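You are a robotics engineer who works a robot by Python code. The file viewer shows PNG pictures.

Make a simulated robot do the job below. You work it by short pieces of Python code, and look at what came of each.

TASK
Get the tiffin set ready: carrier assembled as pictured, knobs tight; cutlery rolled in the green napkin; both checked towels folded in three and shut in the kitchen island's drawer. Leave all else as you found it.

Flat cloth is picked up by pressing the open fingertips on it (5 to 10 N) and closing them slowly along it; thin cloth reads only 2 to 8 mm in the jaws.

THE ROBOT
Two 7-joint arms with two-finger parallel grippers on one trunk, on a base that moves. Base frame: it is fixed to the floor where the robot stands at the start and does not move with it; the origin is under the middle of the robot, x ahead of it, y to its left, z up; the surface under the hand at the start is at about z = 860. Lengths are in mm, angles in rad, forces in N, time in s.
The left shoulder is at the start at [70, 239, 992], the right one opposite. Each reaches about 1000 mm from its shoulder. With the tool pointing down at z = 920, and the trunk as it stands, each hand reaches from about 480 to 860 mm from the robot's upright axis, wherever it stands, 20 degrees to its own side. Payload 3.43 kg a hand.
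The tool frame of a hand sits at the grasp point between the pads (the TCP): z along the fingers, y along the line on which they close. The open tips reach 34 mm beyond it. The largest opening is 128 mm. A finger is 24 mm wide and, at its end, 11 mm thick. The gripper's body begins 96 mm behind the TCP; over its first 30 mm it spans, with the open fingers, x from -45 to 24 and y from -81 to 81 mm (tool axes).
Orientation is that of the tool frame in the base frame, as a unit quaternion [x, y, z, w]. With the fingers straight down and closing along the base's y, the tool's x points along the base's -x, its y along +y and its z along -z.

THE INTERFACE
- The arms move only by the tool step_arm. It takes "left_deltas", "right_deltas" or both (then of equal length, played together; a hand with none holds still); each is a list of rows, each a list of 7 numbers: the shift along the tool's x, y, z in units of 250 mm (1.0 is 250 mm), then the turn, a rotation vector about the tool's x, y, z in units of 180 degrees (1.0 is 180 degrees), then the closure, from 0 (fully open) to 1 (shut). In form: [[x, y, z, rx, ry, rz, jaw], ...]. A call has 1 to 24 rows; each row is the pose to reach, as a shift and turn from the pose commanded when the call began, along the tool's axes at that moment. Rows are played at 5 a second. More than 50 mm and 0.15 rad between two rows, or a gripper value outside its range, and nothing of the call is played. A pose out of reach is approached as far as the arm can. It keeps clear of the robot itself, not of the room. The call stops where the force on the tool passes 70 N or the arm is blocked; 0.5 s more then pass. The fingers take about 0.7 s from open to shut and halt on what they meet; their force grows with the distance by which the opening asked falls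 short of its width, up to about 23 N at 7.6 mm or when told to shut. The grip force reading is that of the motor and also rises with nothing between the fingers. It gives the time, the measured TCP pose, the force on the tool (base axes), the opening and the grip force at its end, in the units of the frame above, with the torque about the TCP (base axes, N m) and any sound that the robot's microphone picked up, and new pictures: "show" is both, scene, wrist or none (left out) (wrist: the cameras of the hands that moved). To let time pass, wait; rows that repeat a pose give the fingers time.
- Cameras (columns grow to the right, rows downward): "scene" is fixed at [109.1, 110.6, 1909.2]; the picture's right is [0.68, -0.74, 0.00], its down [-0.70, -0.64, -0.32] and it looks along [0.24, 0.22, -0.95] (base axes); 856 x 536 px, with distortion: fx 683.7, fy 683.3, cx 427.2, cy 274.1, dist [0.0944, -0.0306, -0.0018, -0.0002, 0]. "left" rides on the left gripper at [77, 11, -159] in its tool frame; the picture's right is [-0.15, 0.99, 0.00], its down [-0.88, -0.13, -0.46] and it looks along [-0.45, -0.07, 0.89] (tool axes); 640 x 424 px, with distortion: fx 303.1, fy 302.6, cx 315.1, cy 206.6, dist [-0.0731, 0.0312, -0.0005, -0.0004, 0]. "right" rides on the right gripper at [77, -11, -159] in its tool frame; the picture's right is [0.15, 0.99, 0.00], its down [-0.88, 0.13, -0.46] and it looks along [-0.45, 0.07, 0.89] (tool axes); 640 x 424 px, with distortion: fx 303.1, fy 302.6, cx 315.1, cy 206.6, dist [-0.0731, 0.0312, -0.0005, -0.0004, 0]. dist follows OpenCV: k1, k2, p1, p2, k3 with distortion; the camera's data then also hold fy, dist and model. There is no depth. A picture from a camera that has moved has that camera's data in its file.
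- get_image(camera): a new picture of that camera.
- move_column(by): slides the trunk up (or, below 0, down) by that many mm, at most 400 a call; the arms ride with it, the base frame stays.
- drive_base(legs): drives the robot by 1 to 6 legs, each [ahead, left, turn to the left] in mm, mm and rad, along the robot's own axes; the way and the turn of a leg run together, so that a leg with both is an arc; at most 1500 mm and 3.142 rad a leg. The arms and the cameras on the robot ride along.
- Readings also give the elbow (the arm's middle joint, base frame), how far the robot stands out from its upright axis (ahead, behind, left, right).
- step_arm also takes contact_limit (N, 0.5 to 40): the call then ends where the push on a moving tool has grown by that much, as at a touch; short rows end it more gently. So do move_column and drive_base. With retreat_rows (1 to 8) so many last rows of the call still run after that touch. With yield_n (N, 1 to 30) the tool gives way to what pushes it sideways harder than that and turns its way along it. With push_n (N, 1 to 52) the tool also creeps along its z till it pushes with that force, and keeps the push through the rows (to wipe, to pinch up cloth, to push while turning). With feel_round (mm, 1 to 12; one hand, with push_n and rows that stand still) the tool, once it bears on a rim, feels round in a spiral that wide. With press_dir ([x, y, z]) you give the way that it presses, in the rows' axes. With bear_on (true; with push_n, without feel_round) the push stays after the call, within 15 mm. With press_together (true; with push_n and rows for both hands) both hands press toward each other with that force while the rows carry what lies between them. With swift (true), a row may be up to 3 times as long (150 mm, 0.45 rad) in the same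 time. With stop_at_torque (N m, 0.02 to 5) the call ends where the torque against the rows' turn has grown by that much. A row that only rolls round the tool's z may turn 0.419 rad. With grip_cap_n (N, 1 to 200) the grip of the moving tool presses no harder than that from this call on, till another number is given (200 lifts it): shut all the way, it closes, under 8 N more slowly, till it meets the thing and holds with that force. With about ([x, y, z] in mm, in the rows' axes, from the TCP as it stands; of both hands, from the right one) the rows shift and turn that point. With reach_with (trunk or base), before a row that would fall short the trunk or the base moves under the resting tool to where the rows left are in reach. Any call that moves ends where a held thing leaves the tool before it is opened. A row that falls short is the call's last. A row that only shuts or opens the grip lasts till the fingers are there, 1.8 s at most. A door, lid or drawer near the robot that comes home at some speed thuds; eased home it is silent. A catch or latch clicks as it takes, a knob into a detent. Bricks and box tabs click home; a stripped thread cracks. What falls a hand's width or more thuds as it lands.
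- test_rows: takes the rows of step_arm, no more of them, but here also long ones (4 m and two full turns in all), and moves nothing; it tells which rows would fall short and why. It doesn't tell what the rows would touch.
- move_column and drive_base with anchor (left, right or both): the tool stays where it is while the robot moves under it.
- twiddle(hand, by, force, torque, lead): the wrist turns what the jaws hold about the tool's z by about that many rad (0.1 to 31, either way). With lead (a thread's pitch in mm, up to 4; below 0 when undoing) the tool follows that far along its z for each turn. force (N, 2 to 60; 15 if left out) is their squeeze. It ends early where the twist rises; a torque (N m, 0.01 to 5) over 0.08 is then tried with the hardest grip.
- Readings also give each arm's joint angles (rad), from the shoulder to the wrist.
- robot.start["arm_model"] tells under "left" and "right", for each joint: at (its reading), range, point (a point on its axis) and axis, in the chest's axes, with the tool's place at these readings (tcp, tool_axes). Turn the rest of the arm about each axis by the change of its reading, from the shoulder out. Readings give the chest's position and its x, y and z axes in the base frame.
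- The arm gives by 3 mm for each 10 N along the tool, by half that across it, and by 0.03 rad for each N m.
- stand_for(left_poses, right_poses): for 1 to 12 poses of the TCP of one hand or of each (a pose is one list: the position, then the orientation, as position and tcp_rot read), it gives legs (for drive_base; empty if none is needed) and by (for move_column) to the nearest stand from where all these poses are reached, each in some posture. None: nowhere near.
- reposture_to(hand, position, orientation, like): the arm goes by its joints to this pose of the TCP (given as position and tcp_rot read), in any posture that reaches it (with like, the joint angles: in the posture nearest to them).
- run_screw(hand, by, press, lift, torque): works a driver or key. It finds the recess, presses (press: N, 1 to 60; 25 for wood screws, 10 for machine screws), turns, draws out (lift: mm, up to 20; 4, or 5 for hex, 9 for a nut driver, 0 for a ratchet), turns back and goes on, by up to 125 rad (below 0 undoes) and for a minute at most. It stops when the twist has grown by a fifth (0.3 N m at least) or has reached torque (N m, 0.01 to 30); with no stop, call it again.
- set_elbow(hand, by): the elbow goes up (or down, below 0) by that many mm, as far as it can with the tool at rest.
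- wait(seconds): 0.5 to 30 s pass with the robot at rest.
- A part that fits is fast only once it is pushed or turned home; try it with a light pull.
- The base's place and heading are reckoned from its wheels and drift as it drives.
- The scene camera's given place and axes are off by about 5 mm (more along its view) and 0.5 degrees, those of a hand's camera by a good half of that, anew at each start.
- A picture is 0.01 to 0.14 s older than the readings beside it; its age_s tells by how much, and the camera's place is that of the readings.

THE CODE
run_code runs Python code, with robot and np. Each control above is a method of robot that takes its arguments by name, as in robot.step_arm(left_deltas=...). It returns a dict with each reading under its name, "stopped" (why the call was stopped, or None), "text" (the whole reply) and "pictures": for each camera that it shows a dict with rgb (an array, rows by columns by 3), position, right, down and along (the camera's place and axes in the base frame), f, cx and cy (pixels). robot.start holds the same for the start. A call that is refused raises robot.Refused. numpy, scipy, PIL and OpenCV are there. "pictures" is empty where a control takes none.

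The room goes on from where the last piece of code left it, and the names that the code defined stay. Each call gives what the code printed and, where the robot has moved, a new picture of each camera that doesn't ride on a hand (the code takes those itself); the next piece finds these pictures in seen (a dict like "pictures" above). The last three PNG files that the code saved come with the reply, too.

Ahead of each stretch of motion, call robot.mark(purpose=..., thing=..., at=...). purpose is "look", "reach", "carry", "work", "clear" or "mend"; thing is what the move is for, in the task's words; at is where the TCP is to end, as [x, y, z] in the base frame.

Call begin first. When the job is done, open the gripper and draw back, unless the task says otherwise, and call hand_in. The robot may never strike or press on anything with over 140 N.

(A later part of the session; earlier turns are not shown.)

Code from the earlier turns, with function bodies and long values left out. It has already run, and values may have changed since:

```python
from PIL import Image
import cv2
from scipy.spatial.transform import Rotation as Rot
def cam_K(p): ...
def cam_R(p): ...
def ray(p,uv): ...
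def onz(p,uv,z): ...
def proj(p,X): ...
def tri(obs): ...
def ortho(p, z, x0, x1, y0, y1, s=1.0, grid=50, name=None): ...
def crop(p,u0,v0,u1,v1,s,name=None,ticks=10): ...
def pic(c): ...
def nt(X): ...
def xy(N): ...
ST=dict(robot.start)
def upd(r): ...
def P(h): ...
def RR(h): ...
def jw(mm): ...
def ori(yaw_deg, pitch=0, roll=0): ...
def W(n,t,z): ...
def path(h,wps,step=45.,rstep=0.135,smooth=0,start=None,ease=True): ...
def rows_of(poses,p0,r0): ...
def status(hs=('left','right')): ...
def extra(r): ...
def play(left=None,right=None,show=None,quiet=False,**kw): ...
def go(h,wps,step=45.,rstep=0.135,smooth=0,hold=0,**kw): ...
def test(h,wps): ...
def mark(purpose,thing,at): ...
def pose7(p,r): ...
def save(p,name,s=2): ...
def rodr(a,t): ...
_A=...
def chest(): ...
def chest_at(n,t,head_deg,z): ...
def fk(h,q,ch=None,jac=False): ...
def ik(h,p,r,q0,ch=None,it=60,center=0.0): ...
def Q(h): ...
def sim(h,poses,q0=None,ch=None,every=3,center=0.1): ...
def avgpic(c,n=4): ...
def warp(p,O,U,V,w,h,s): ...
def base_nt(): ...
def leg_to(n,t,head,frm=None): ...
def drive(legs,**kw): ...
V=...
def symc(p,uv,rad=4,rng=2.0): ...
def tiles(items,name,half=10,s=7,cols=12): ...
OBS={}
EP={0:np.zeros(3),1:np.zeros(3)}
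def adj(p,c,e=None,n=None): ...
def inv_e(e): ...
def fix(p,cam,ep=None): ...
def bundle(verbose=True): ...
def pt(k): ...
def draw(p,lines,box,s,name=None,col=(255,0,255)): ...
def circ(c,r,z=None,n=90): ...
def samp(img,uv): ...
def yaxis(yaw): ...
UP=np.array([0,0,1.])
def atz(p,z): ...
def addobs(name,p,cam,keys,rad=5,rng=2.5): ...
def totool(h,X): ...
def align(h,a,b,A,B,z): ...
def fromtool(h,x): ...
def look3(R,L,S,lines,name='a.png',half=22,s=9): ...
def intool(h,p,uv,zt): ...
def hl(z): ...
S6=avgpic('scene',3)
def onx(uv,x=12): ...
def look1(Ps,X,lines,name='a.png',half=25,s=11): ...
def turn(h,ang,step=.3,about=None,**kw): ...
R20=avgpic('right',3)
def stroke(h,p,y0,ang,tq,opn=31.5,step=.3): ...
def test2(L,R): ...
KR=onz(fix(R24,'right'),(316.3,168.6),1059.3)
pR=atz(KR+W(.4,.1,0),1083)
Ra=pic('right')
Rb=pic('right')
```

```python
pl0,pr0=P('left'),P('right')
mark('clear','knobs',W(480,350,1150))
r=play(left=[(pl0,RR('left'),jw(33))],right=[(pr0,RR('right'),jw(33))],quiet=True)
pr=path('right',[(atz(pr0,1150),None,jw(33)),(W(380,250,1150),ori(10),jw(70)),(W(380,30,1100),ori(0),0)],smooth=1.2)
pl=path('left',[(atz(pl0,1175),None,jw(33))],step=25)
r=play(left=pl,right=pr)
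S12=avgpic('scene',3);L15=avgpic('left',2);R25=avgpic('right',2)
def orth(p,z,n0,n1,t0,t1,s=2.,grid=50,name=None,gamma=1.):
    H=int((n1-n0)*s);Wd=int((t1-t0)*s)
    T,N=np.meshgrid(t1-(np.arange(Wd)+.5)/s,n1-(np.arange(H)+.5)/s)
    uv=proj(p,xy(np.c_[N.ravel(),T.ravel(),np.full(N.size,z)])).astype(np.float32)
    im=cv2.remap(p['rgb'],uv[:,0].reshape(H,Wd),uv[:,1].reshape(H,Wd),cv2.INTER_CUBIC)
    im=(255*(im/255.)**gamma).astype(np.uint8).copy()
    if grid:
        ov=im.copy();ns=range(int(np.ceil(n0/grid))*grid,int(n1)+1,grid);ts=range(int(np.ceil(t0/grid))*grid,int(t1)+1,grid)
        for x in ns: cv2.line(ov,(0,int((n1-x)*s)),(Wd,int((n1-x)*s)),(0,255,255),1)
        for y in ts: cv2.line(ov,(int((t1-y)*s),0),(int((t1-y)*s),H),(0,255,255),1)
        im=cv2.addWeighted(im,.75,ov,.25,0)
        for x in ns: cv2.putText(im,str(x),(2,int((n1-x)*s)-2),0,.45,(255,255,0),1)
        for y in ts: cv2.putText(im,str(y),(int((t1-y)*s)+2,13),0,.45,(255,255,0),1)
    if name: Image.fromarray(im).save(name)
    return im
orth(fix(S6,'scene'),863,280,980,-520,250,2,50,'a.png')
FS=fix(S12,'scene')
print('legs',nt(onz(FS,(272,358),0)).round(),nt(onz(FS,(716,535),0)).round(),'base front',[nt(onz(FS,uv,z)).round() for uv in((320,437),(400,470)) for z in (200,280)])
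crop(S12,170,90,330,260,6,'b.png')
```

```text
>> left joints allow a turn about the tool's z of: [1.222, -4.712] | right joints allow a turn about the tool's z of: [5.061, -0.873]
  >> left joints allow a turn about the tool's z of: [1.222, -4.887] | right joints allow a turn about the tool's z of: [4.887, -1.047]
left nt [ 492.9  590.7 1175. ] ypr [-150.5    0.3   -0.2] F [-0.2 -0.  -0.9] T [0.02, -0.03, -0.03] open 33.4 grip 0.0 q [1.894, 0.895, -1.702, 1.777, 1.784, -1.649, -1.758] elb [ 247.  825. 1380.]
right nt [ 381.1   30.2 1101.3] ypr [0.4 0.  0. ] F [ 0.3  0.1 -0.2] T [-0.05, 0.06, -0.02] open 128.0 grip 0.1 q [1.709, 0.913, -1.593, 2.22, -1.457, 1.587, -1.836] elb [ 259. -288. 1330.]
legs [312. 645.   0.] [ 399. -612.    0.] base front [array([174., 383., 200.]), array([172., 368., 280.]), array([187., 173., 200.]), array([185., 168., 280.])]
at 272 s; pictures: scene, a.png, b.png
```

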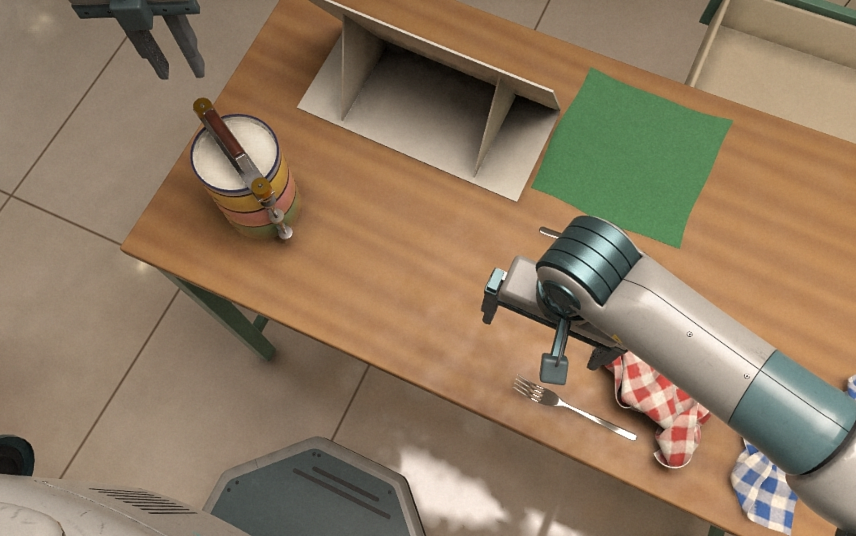

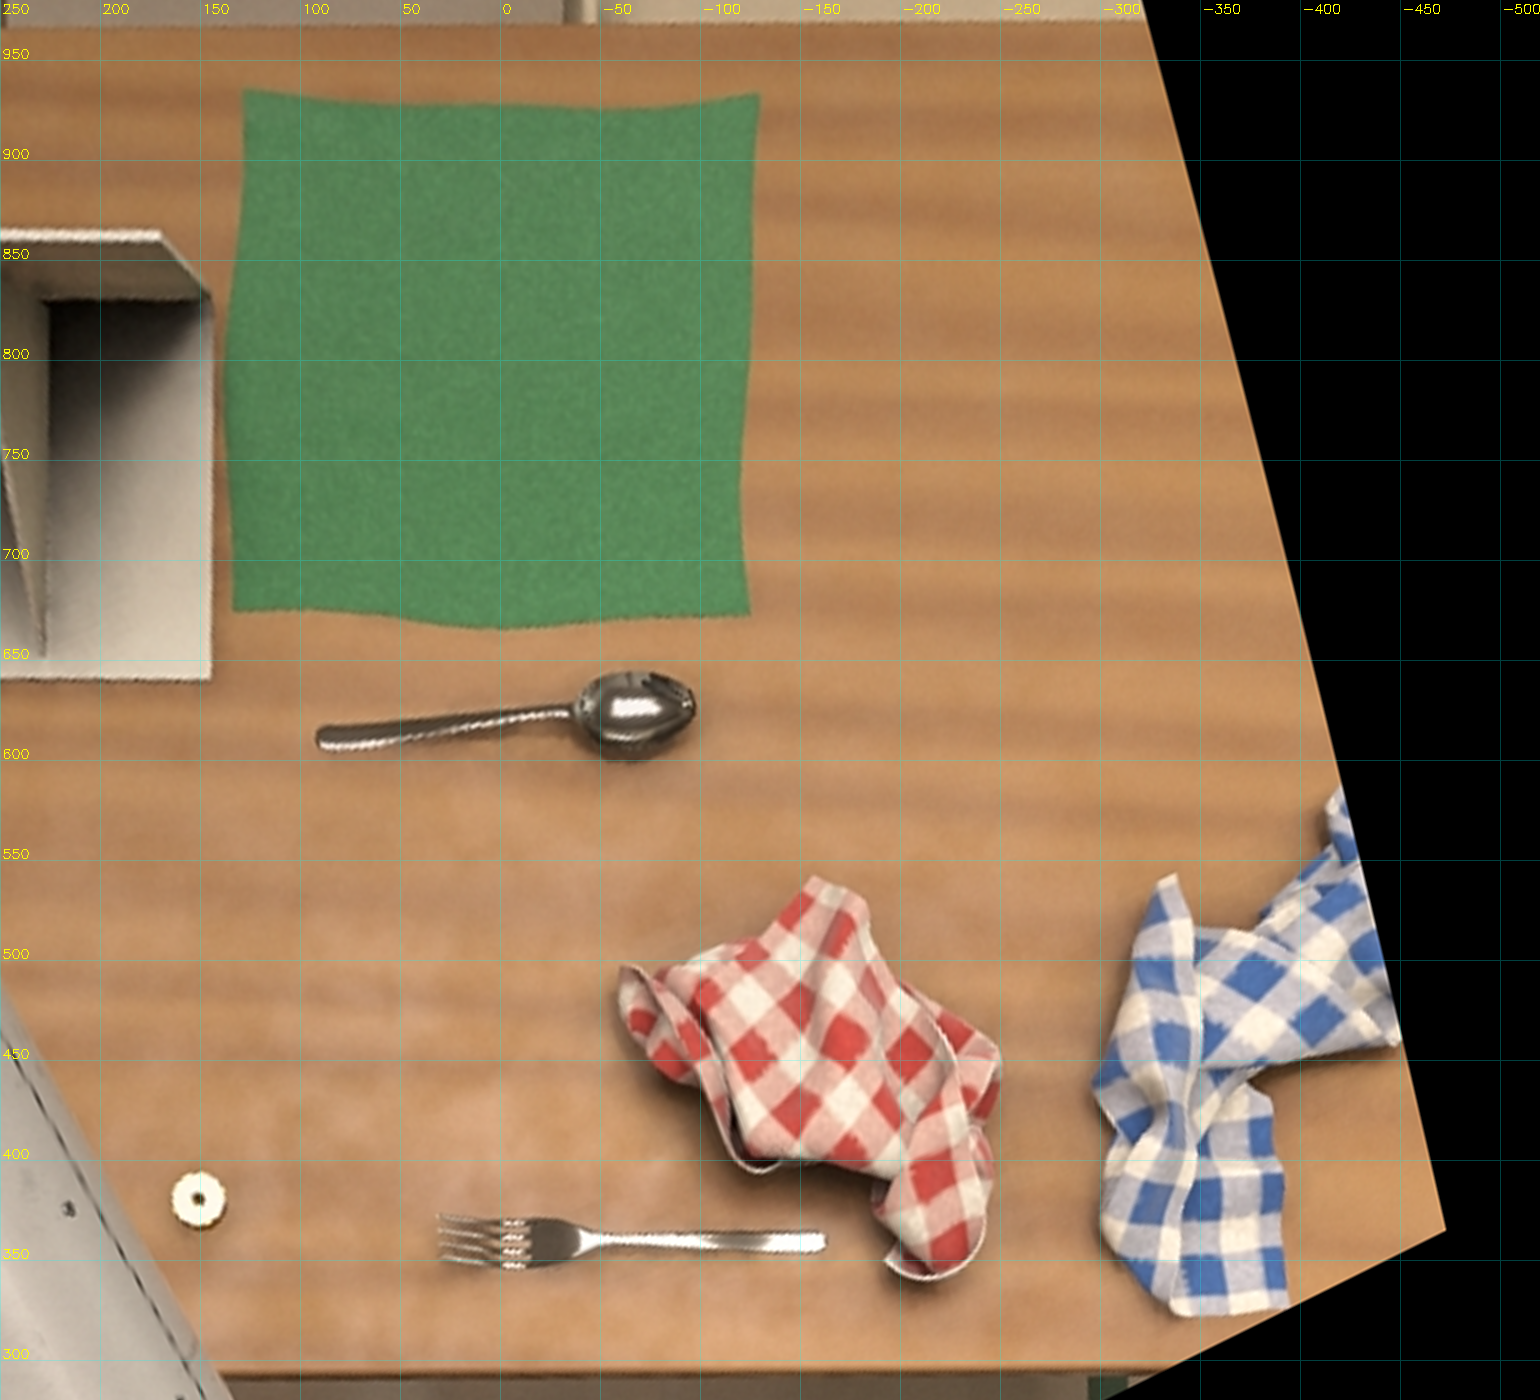

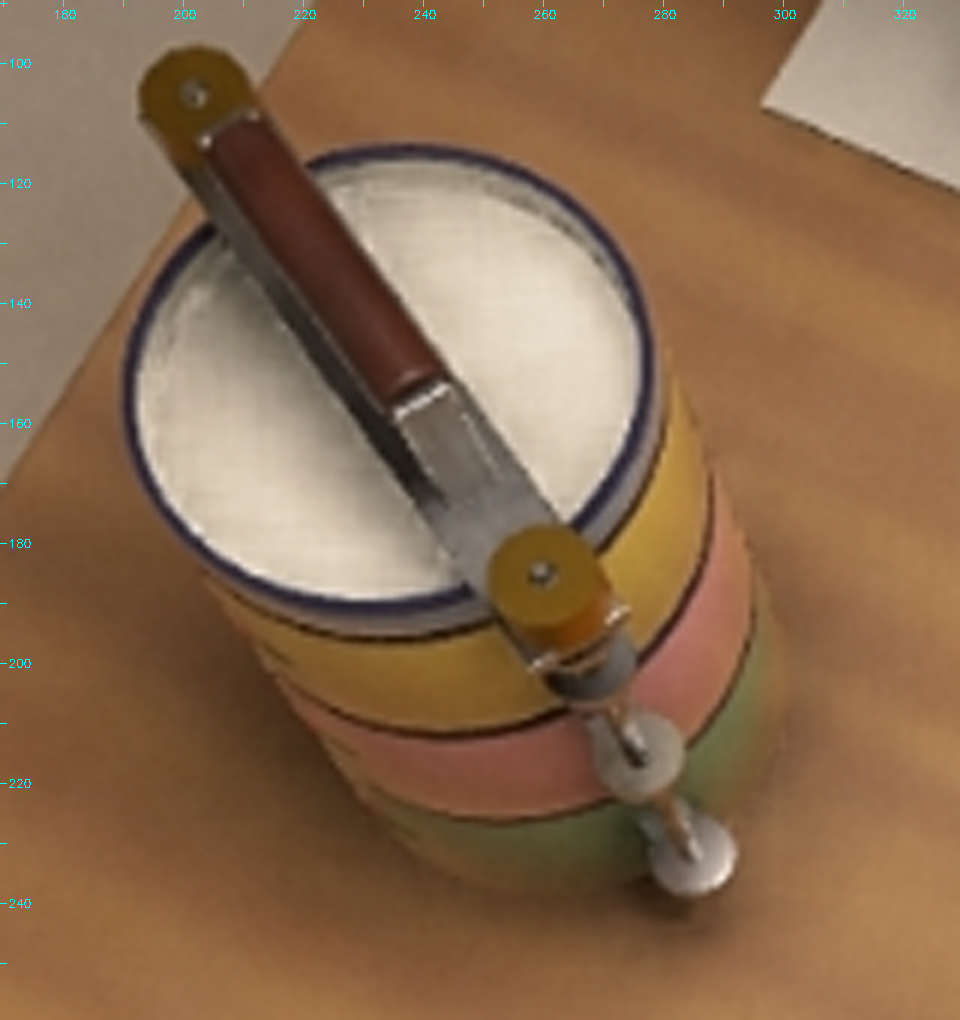

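```python
status();print(np.round(base_nt(),1),ST['chest position'],ST['clock'])
chB=chest_at(40,-90,0,1291)
def carddist(h,q,ch):
    T,Rm,pts=fk(h,q,ch)
    seg=np.vstack([np.linspace(pts[3],pts[5],15),np.linspace(pts[5],T-Rm[:,2]*96,6)])
    s,tt=np.meshgrid(np.linspace(0,1,12),np.linspace(143,563,15))
    C=xy(np.c_[(689+s*143).ravel(),tt.ravel(),(1111-s*251).ravel()])
    return np.linalg.norm(seg[:,None]-C[None],axis=2).min().round()
def chain(h,wps,ch,q0):
    q=q0.copy();T,Rm,_=fk(h,q,ch);st=(T,Rot.from_matrix(Rm),0);rg=_A[h][5]
    for p,r in wps:
        q,w=sim(h,path(h,[(p,r,0)],start=st),q,ch,every=0);st=(p,r,0)
        print(h,nt(p).round(),q.round(2),'err',round(w,1),'marg',np.minimum(q-rg[:,0],rg[:,1]-q).min().round(2),'card',carddist(h,q,ch))
    return q
q=chain('left',[(W(450,150,1150),ori(-90)),(W(620,-5,960),ori(-93)),(W(620,-5,895),ori(-93)),(W(520,100,1020),ori(0)),(W(648,-90,900),ori(90)),(W(582,-5,895),ori(0,-15)),(W(660,-5,910),ori(0,30)),(W(805,-5,893),ori(0,-20)),(W(540,-5,900),ori(0,-40))],chB,Q('left'))
q=chain('right',[(W(690,0,895),ori(0)),(W(585,-90,895),ori(0)),(W(360,-65,895),ori(-90)),(W(648,-90,905),ori(-90)),(W(582,-175,895),ori(0,-15)),(W(660,-175,910),ori(0,30)),(W(805,-175,893),ori(0,-20)),(W(540,-175,900),ori(0,-40))],chB,Q('right'))
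```

```text
left nt [ 492.9  590.7 1175. ] ypr [-150.5    0.3   -0.2] F [-0.2 -0.  -0.9] T [0.02, -0.03, -0.03] open 33.4 grip 0.0 q [1.894, 0.895, -1.702, 1.777, 1.784, -1.649, -1.758] elb [ 247.  825. 1380.]
right nt [ 381.1   30.2 1101.3] ypr [0.4 0.  0. ] F [ 0.3  0.1 -0.2] T [-0.05, 0.06, -0.02] open 128.0 grip 0.1 q [1.709, 0.913, -1.593, 2.22, -1.457, 1.587, -1.836] elb [ 259. -288. 1330.]
[-9.640e+01  2.647e+02  1.000e-01] [-172.4, 227.8, 1290.9] 272.3
left [ 450.  150. 1150.] [ 1.93  0.95 -1.7   2.38  1.85 -1.54 -0.16] err 0.0 marg 0.14 card 275.0
left [620.  -5. 960.] [ 1.49  0.45 -1.72  1.75  1.47 -1.4  -0.31] err 0.0 marg 0.61 card 156.0
left [620.  -5. 895.] [ 1.36  0.44 -1.71  1.7   1.35 -1.37 -0.33] err 0.0 marg 0.64 card 127.0
left [ 520.  100. 1020.] [ 1.57  0.78 -1.69  2.19  1.51 -1.47  1.41] err 0.0 marg 0.33 card 174.0
left [648. -90. 900.] [ 1.25  0.24 -1.51  1.48  1.27 -1.52  2.81] err 0.0 marg 0.19 card 139.0
left [582.  -5. 895.] [ 1.29  0.5  -1.71  2.01  0.97 -1.43  1.58] err 0.0 marg 0.51 card 188.0
left [660.  -5. 910.] [ 1.35  0.2  -1.67  0.95  1.84 -1.71  0.76] err 0.0 marg 0.29 card 74.0
left [805.  -5. 893.] [ 1.29  0.31 -1.58  1.25  1.05 -1.21  1.04] err 0.0 marg 0.71 card 76.0
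left [540.  -5. 900.] [ 1.01  0.51 -1.66  2.29  0.27 -1.75  1.71] err 0.0 marg 0.22 card 256.0
right [690.   0. 895.] [ 1.39 -0.03 -1.75  1.09 -1.65  1.34 -1.99] err 0.0 marg 0.37 card 143.0
right [585. -90. 895.] [ 1.41  0.26 -1.8   1.7  -1.76  1.33 -1.67] err 0.0 marg 0.66 card 255.0
right [360. -65. 895.] [ 1.34  0.13 -1.89  2.24 -1.97  1.45  0.59] err 0.0 marg 0.27 card 389.0
right [648. -90. 905.] [ 1.42  0.22 -1.76  1.48 -1.7   1.34 -0.28] err 0.0 marg 0.62 card 237.0
right [ 582. -175.  895.] [ 1.41  0.47 -1.86  2.   -2.13  1.32 -1.48] err 0.0 marg 0.51 card 356.0
right [ 660. -175.  910.] [ 1.38  0.19 -1.74  0.95 -1.24  1.68 -2.39] err 0.0 marg 0.33 card 318.0
right [ 805. -175.  893.] [ 1.4   0.29 -1.79  1.25 -1.97  1.1  -2.04] err 0.0 marg 0.69 card 318.0
right [ 540. -175.  900.] [ 1.32  0.42 -2.03  2.29 -2.75  1.64 -1.09] err 0.0 marg 0.11 card 405.0
at 272 s; pictures: none, as the robot has not moved
```

```python
mark('reach','spoon',W(620,-10,895))
r=go('left',[(W(460,470,1175),ori(-115),jw(40)),(W(454,350,1130),ori(-94),jw(40))],smooth=2)
r=drive([leg_to(40,-100,0)]);status()
EPOCH=2;EP[2]=EP[1].copy()
L16=avgpic('left',3);R26=avgpic('right',3);S13=avgpic('scene',2)
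save(L16,'a.png');save(R26,'b.png')
```

```text
>> left joints allow a turn about the tool's z of: [2.618, -3.665]
left nt [ 453.3  350.6 1130.2] ypr [-94.4  -0.1   0.2] F [ 0.2  0.2 -0.1] T [-0.03, 0.01, -0.01] open 39.5 grip 0.1 q [1.874, 0.463, -1.761, 1.88, 1.808, -1.438, -0.276] elb [ 349.  674. 1404.]
base [ 39.4 -90.8   0.2] None [620.0, 300.0, 470.0, 630.0]
left nt [ 591.9  -10.7 1129.9] ypr [-94.5  -0.    0.2] F [-0.1  0.4 -0.4] T [-0.08, -0.04, -0.04] open 39.5 grip 0.0 q [1.873, 0.461, -1.761, 1.878, 1.808, -1.44, -0.278] elb [ 488.  313. 1404.]
right nt [ 518.9 -331.8 1100.5] ypr [ 0.2 -0.1 -0.1] F [ 0.4 -0.   0. ] T [-0.01, 0.09, -0.01] open 128.0 grip 0.1 q [1.709, 0.911, -1.595, 2.22, -1.459, 1.588, -1.833] elb [ 396. -647. 1330.]
at 278 s; pictures: scene, a.png, b.png
```

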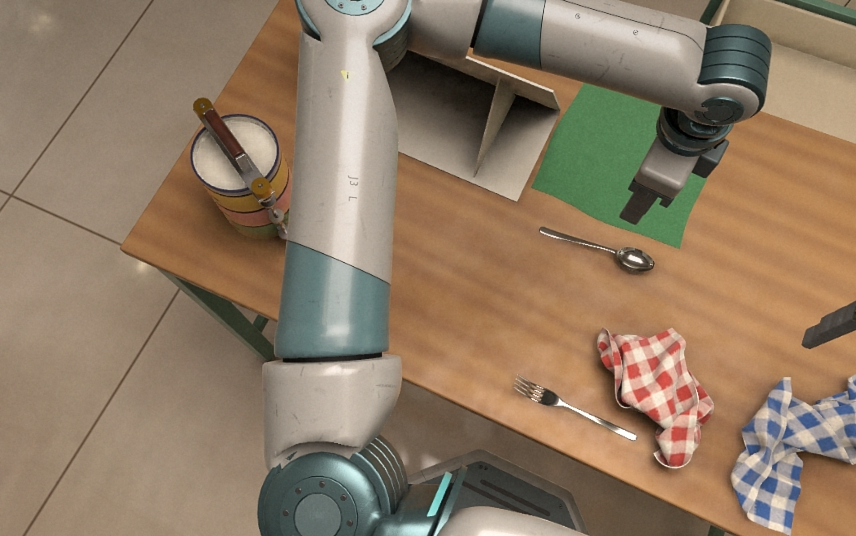

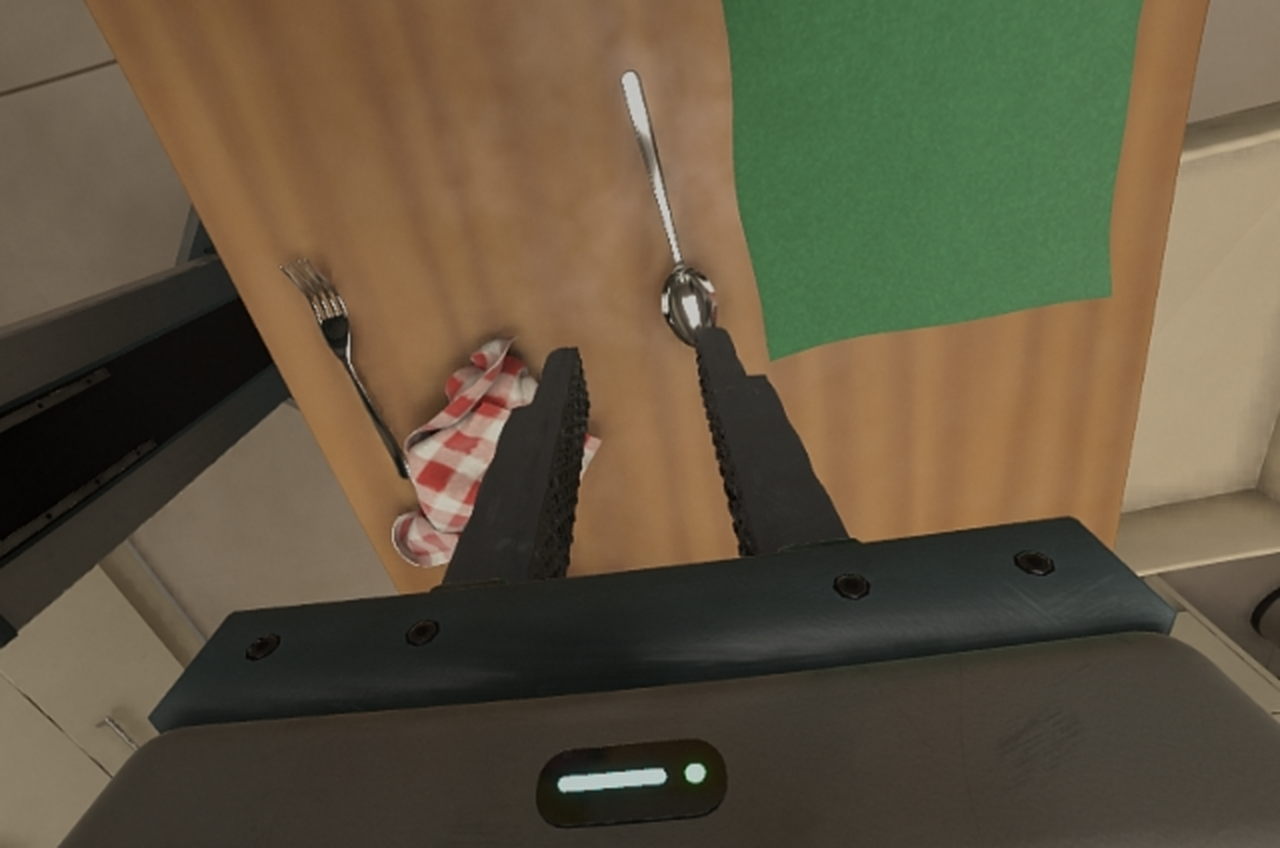

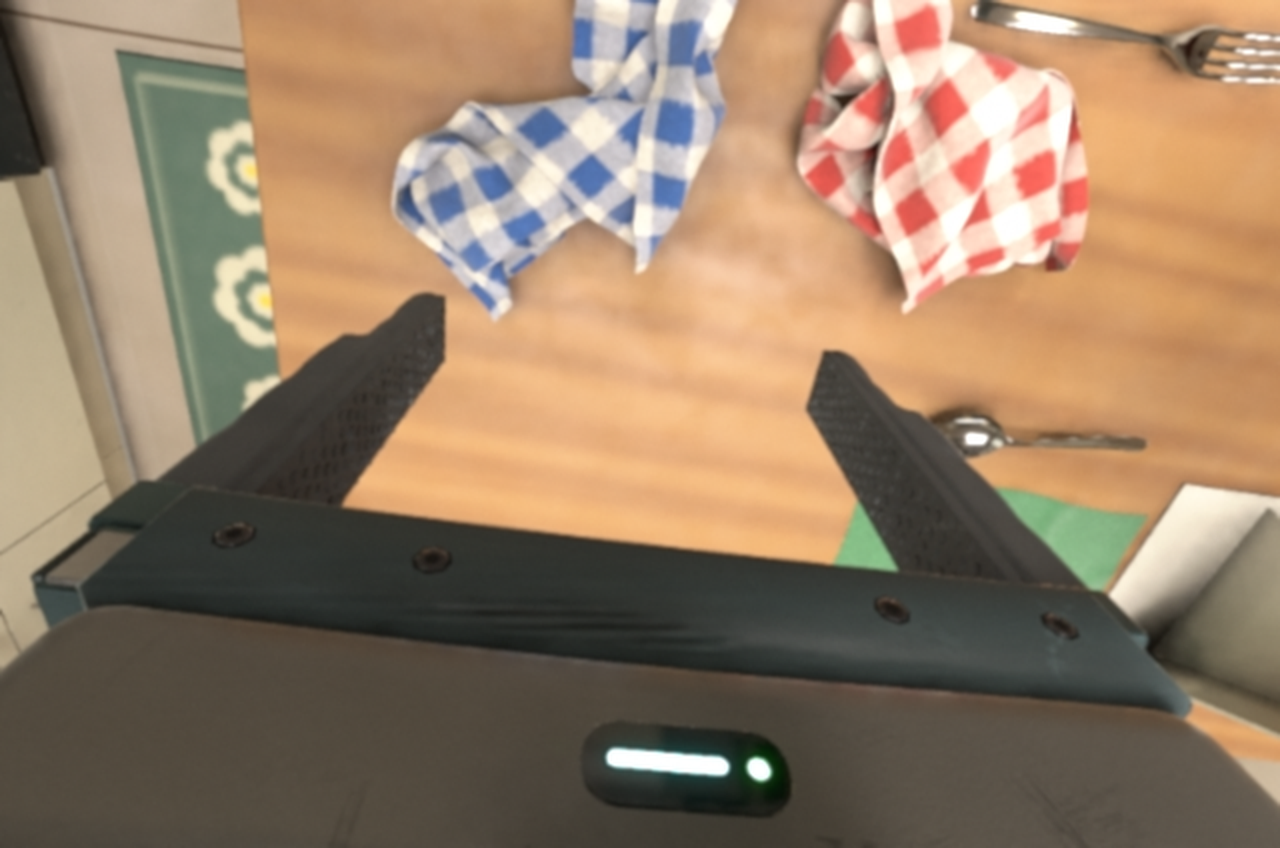

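```python
def h2(u,v): return (np.array([u,v],float)+.5)/2-.5
V['L16']=(L16,'left',2);V['R26']=(R26,'right',2)
OBS['L16','c_napNR']=h2(771,361);OBS['L16','c_napFR']=h2(1112,296);OBS['R26','c_NR']=h2(1185,484);OBS['R26','c_napNL']=h2(1148,516)
tiles([(v+k,V[v][0],OBS[v,k]) for v,k in OBS if v in('L16','R26')],'t.png',10,10,4)
bundle(False)
for k in('c_napNR','c_napFR','c_napNL','c_napFL','c_NR'):print(k,nt(pt(k)).round(1))
FL=fix(L16,'left');FR=fix(R26,'right');FS=fix(S13,'scene')
for n,o in dict(spoonEnd=[(FL,h2(629,72)),(FR,h2(1145,443)),(FS,(540,229.5))],spoonNeck=[(FL,h2(678,263)),(FR,h2(1006,440)),(FS,(617,252.5))],forkEnd=[(FR,h2(973,10)),(FS,(636,438)),(FL,h2(405,476))],forkNeck=[(FL,h2(346,358)),(FR,h2(1168,43)),(FS,(560,403))]).items():
    X,e=tri(o);print(n,nt(X).round(1),e)
a=orth(FL,866,320,680,-200,130,2.5,50,gamma=.8);b=orth(FS,866,320,680,-200,130,2.5,50);Image.fromarray(np.hstack([a,b])).save('a.png')
```

```text
rms px 0.36 [(('R1', 'c_napNR'), array([-1.2, -0.1])), (('S0', 'c_napNR'), array([-1.1, -0. ]))]
{'left': array([-3.1, -2.1, -6.6,  3.1,  0.4, -1.5]), 'right': array([-1.4,  2.6, -2. ,  4.4,  3. ,  1.1]), 'scene': array([ 4.1, -0.9, -1.2,  1.2, -5.7,  0.3])} {0: array([0., 0., 0.]), 1: array([-0.8,  0.3, -3.3]), 2: array([ 0.6, -0.9, -3.9])} sd [0.8 1.  1.1 1.6 1.4 1.7 0.5 0.8 1.1 1.5 1.1 1.2 2.1 2.4 1.5 2.2 1.8 1.5
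 0.7 0.9 1.3]
c_napNR [ 674.3 -122.8  859.3]
c_napFR [ 934.2 -127.3  860.7]
c_napNL [676.  135.  859.7]
c_napFL [933.9 129.8 859.9]
c_NR [640.3 146.7 861. ]
spoonEnd [610.2  92.6 861.1] [1.0, 0.5, 1.08]
spoonNeck [617.9 -32.4 874.4] [2.28, 0.43, 2.38]
forkEnd [ 358.8 -159.8  861.9] [1.56, 1.67, 1.95]
forkNeck [357.9 -43.6 867.1] [1.72, 0.86, 1.85]
at 278 s; pictures: t.png, a.png
```

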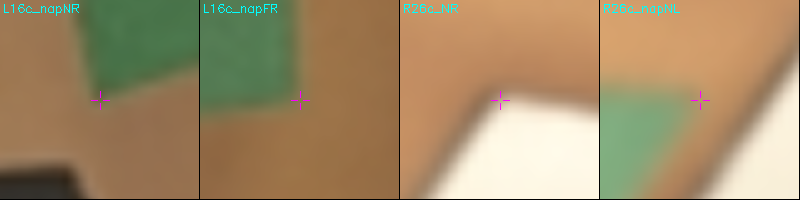

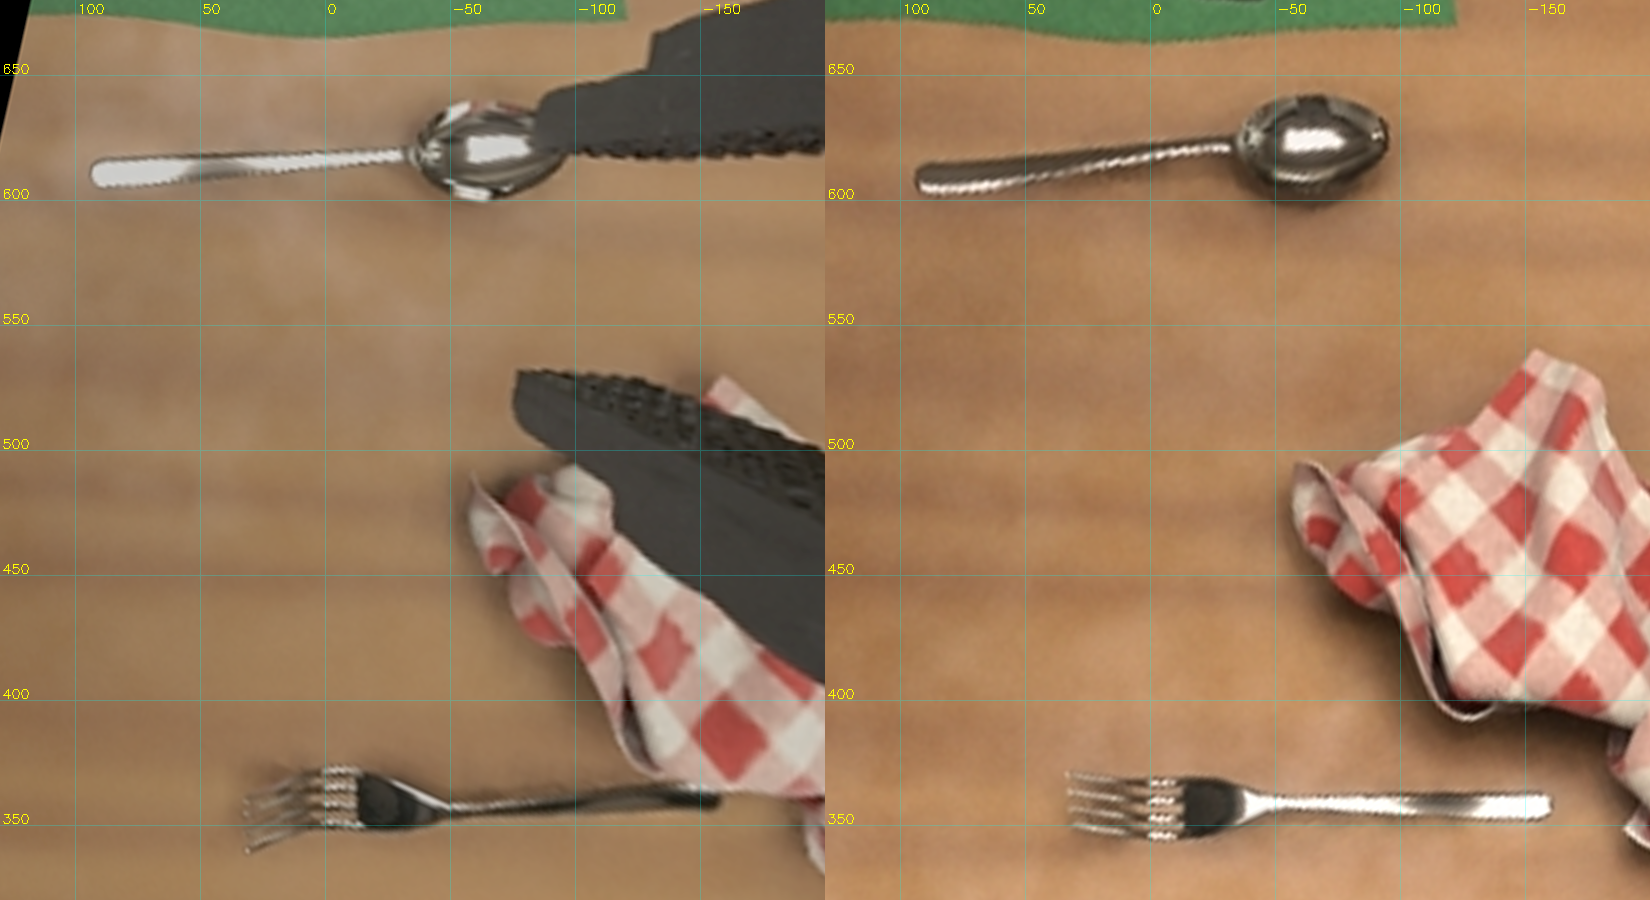

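```python
g=W(616.7,-12,895.8);yaw=-86.5
r=go('left',[(atz(g,930),ori(yaw),jw(34)),(g,ori(yaw),jw(34))],step=35,smooth=1.5)
r=go('left',[(g,ori(yaw),1)],hold=1)
L17=avgpic('left',2)
mark('carry','spoon',W(648,-93,898))
r=go('left',[(atz(g,960),None,1)],step=25,smooth=1)
L18=avgpic('left',2)
Image.fromarray(np.hstack([crop(L17,220,0,420,290,3.5),crop(L18,220,0,420,290,3.5)])).save('a.png')
```

```text
>> left joints allow a turn about the tool's z of: [2.793, -3.142]
left nt [616.2 -11.  896.1] ypr [-86.6   0.2   0. ] F [-0.2  0.3  0.4] T [-0.03, -0.05, 0.0] open 33.4 grip 0.0 q [1.536, 0.391, -1.95, 1.726, 1.468, -1.19, -0.154] elb [ 513.  287. 1263.]
  >> left joints allow a turn about the tool's z of: [2.793, -3.142]
left nt [616.4 -11.8 896.1] ypr [-86.6   0.2  -0.1] F [-0.8  0.7  1.9] T [0.03, -0.07, -0.03] open 5.8 grip 22.7 q [1.536, 0.387, -1.948, 1.723, 1.471, -1.192, -0.155] elb [ 514.  286. 1263.]
  >> left joints allow a turn about the tool's z of: [2.793, -3.142] | stopped in row 4 (left hand): the held thing left the tool; the commanded pose is now the measured one
STOPPED stopped in row 4 (left hand): the held thing left the tool; the commanded pose is now the measured one
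left nt [616.5 -12.  958.9] ypr [-86.6  -0.3   0.1] F [-0.1  0.  -0.2] T [0.0, -0.02, -0.02] open 0.0 grip 16.1 q [1.63, 0.414, -1.908, 1.78, 1.555, -1.246, -0.154] elb [ 510.  295. 1303.]
at 283 s; pictures: scene, a.png
```

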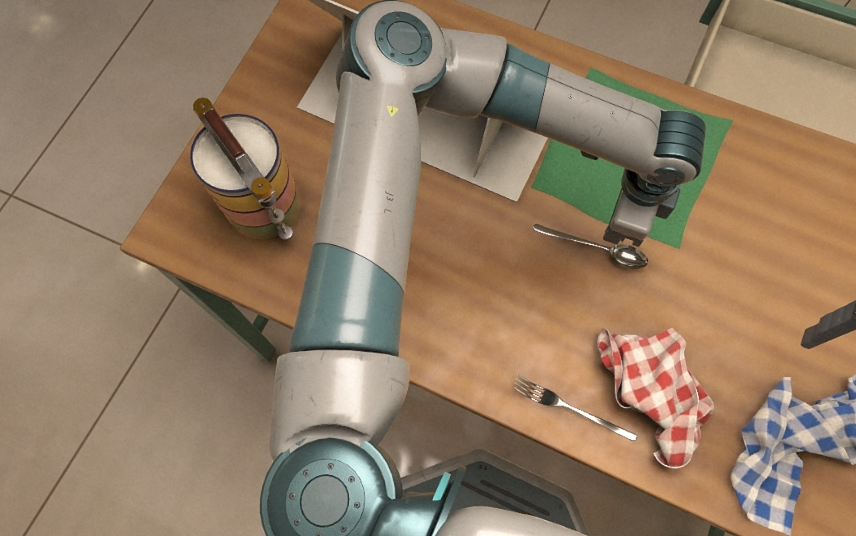

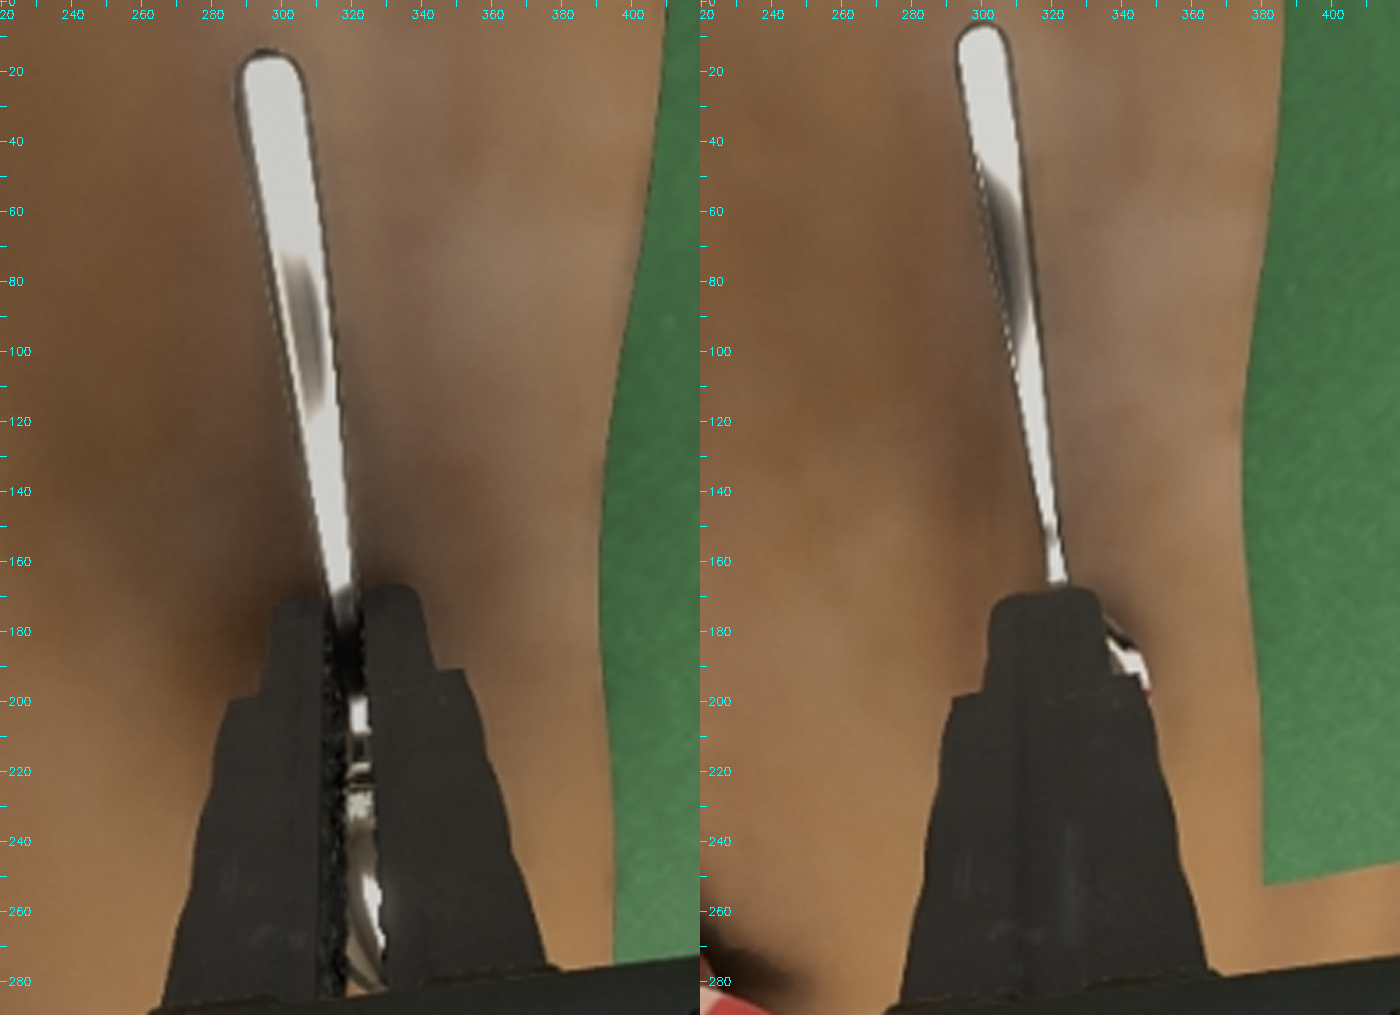

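```python
L18=avgpic('left',3);FL=fix(L18,'left');FS=fix(avgpic('scene',3),'scene')
a=orth(FL,865,580,660,-110,120,6,10,gamma=.8);b=orth(FS,865,580,660,-110,120,6,10);c=orth(fix(R20,'right',1),865,580,660,-110,120,6,10)
Image.fromarray(np.vstack([a,b,c])).save('a.png')
```

```text
at 283 s; pictures: a.png
```

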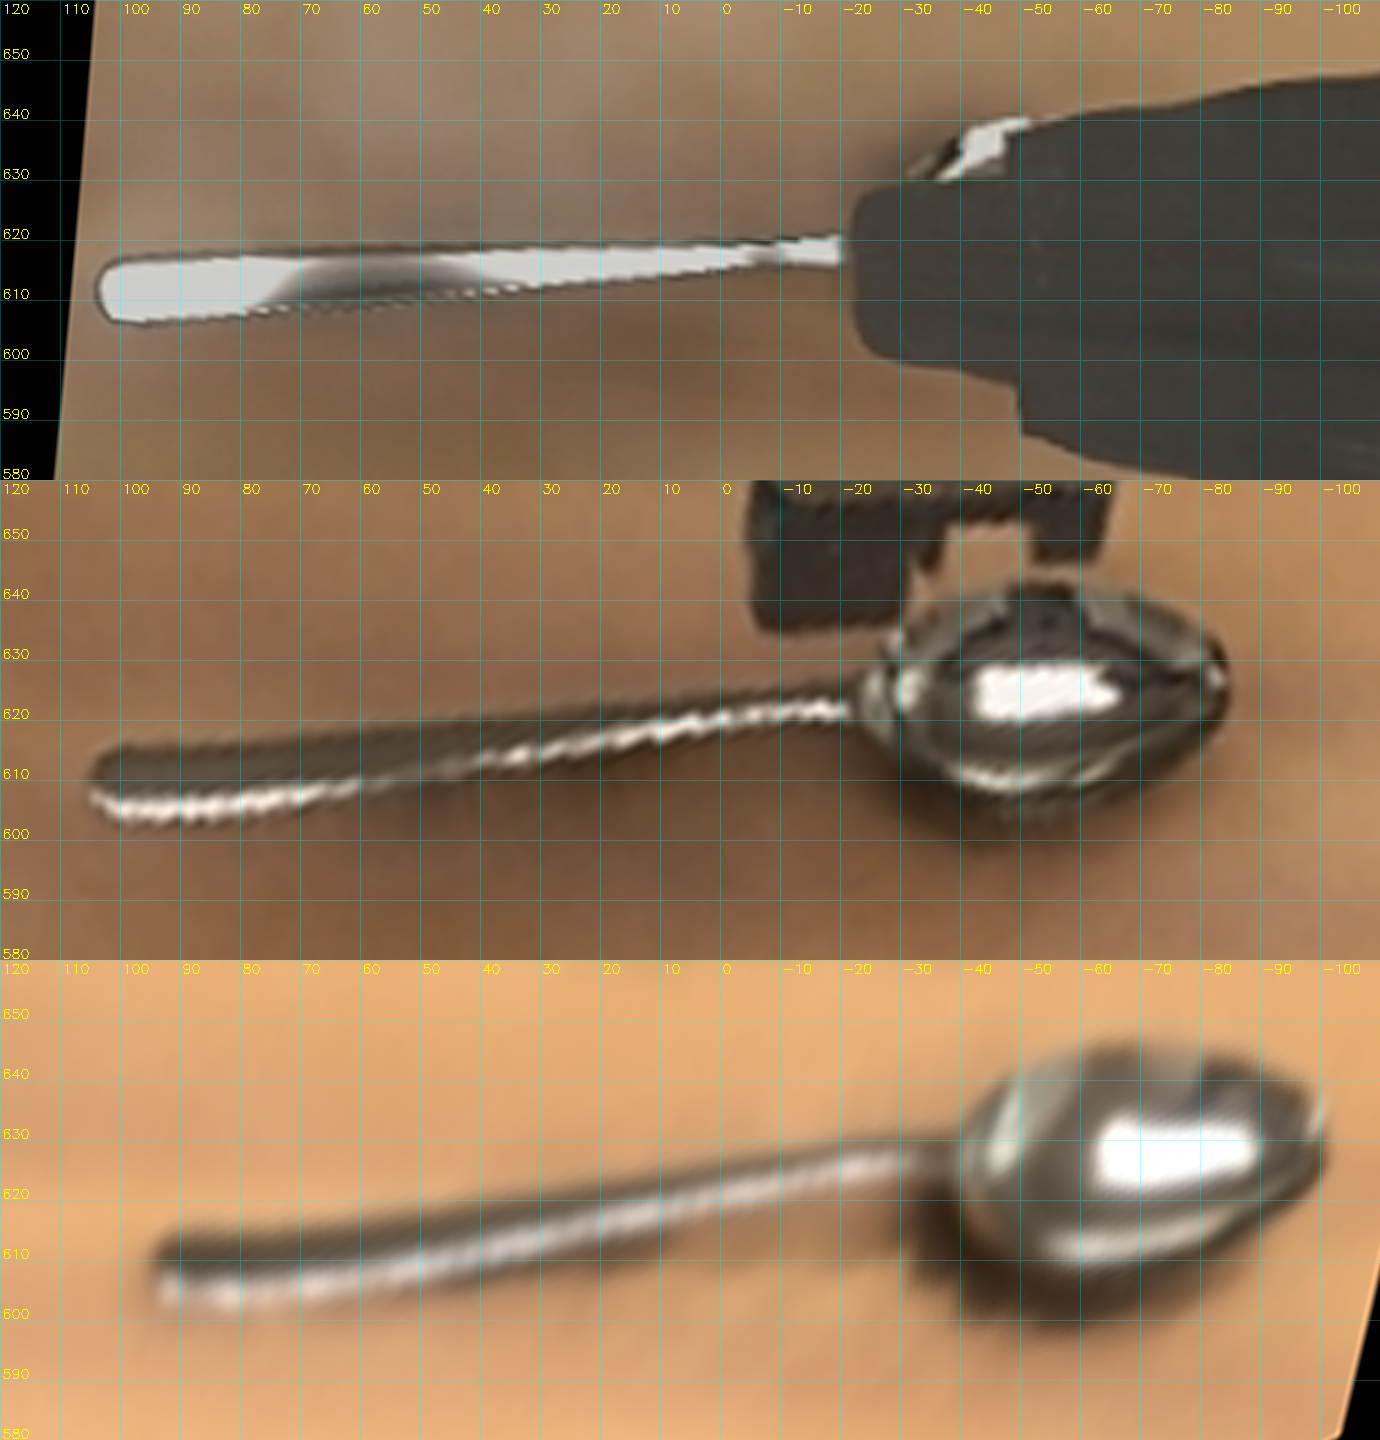

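```python
g=W(618.1,-9,893);yaw=-86.3
mark('mend','spoon',g)
r=go('left',[(atz(g,935),ori(yaw),jw(26)),(atz(g,902),ori(yaw),jw(26))],step=20,quiet=True)
r=go('left',[(atz(g,888),ori(yaw),jw(26))],step=3,contact_limit=4)
p0=P('left')+UP*.3
r=go('left',[(p0,ori(yaw),1)],hold=1)
L17=avgpic('left',2)
r=go('left',[(p0+UP*14,None,1)],step=5,hold=2)
L18=avgpic('left',2)
Image.fromarray(np.hstack([crop(L17,220,0,420,290,3.5),crop(L18,220,0,420,290,3.5)])).save('a.png')
```

```text
>> left joints allow a turn about the tool's z of: [2.793, -3.142]
  >> left joints allow a turn about the tool's z of: [2.793, -3.142] | stopped in row 5 (left hand): the force on the tool changed by as much as was asked; the commanded pose now lies on the row's line, as far along as the tool got
STOPPED stopped in row 5 (left hand): the force on the tool changed by as much as was asked; the commanded pose now lies on the row's line, as far along as the tool got
left nt [618.1  -9.3 894.2] ypr [-86.   -0.1  -0.1] F [0.  0.4 0.4] T [-0.07, -0.02, -0.02] open 25.9 grip 0.1 q [1.525, 0.396, -1.939, 1.719, 1.463, -1.194, -0.155] elb [ 512.  288. 1259.]
  >> left joints allow a turn about the tool's z of: [2.793, -3.142]
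left nt [618.   -8.5 894.3] ypr [-86.    0.1   0.3] F [-0.4 -0.1  0.6] T [0.0, -0.06, -0.01] open 6.1 grip 22.8 q [1.525, 0.398, -1.943, 1.724, 1.454, -1.194, -0.147] elb [ 513.  289. 1260.]
  >> left joints allow a turn about the tool's z of: [2.793, -3.142]
left nt [617.9  -9.7 908.6] ypr [-86.6   0.2   0.3] F [-0.5  0.6 -1. ] T [-0.06, -0.15, -0.03] open 6.1 grip 22.9 q [1.546, 0.4, -1.929, 1.738, 1.471, -1.213, -0.154] elb [ 512.  291. 1268.]
at 287 s; pictures: scene, a.png
```

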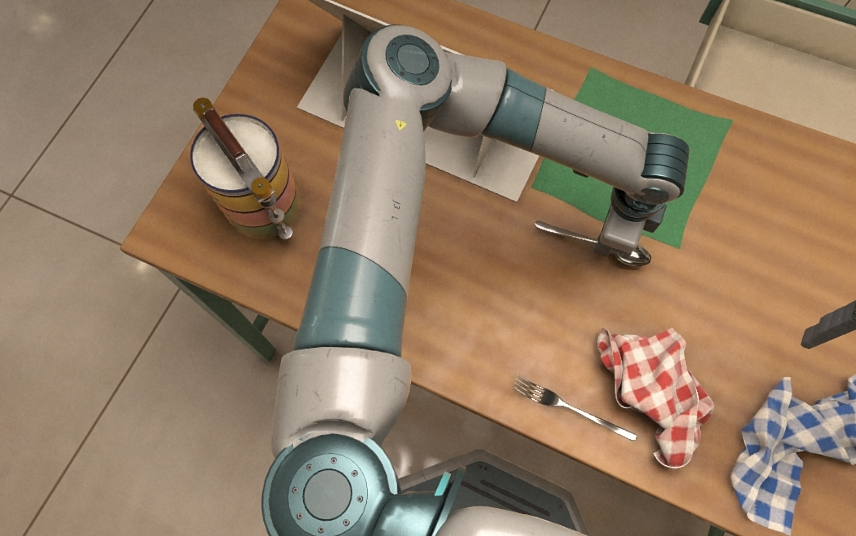

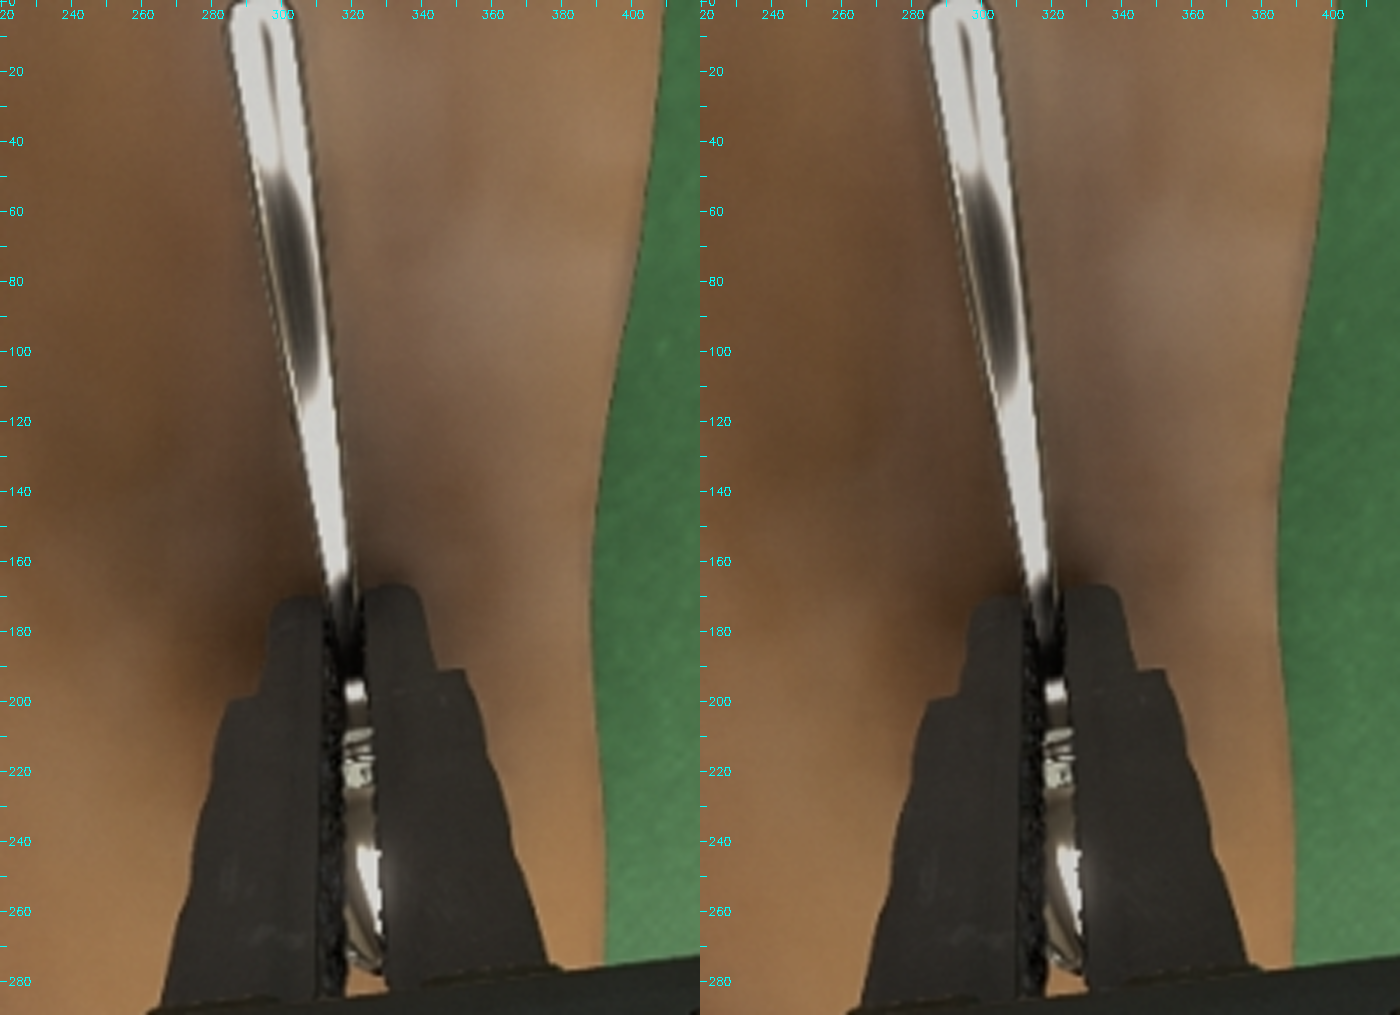

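```python
mark('carry','spoon',W(520,150,935))
pl=path('left',[(W(590,20,935),ori(-70),1),(W(520,150,935),ori(10),1)],step=30,rstep=.12,smooth=2)
r=play(left=pl)
mark('reach','napkin',W(690,-42,895))
r=go('right',[(W(640,-120,1000),ori(0),0),(W(690,-42,930),ori(0),0),(W(690,-42,903),ori(0),0)],smooth=1.5)
r=go('right',[(W(690,-42,890),ori(0),0)],step=3,contact_limit=5)
R27=avgpic('right',2);save(R27,'a.png')
```

```text
>> left joints allow a turn about the tool's z of: [4.538, -1.571]
left nt [520.  149.3 935.4] ypr [10.1  0.2 -0.1] F [-0.1 -0.1 -0.4] T [0.02, -0.02, -0.03] open 6.1 grip 23.4 q [1.564, 0.853, -1.92, 2.159, 1.367, -1.278, 1.51] elb [ 410.  454. 1276.]
  >> right joints allow a turn about the tool's z of: [5.061, -1.047]
right nt [690.2 -41.8 903.9] ypr [ 0.2 -0.1 -0.2] F [ 0.1  0.2 -0.1] T [-0.04, 0.01, -0.01] open 128.0 grip 0.1 q [1.405, 0.094, -1.712, 1.257, -1.689, 1.372, -1.957] elb [ 532. -336. 1213.]
  >> right joints allow a turn about the tool's z of: [5.061, -1.047] | stopped in row 5 (right hand): the force on the tool changed by as much as was asked; the commanded pose now lies on the row's line, as far along as the tool got
STOPPED stopped in row 5 (right hand): the force on the tool changed by as much as was asked; the commanded pose now lies on the row's line, as far along as the tool got
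right nt [690.7 -41.7 895.6] ypr [-0.3  0.2  0. ] F [0.1 0.1 0.9] T [-0.1, -0.01, 0.01] open 128.0 grip 0.1 q [1.393, 0.093, -1.714, 1.241, -1.689, 1.361, -1.96] elb [ 530. -335. 1208.]
at 297 s; pictures: scene, a.png
```

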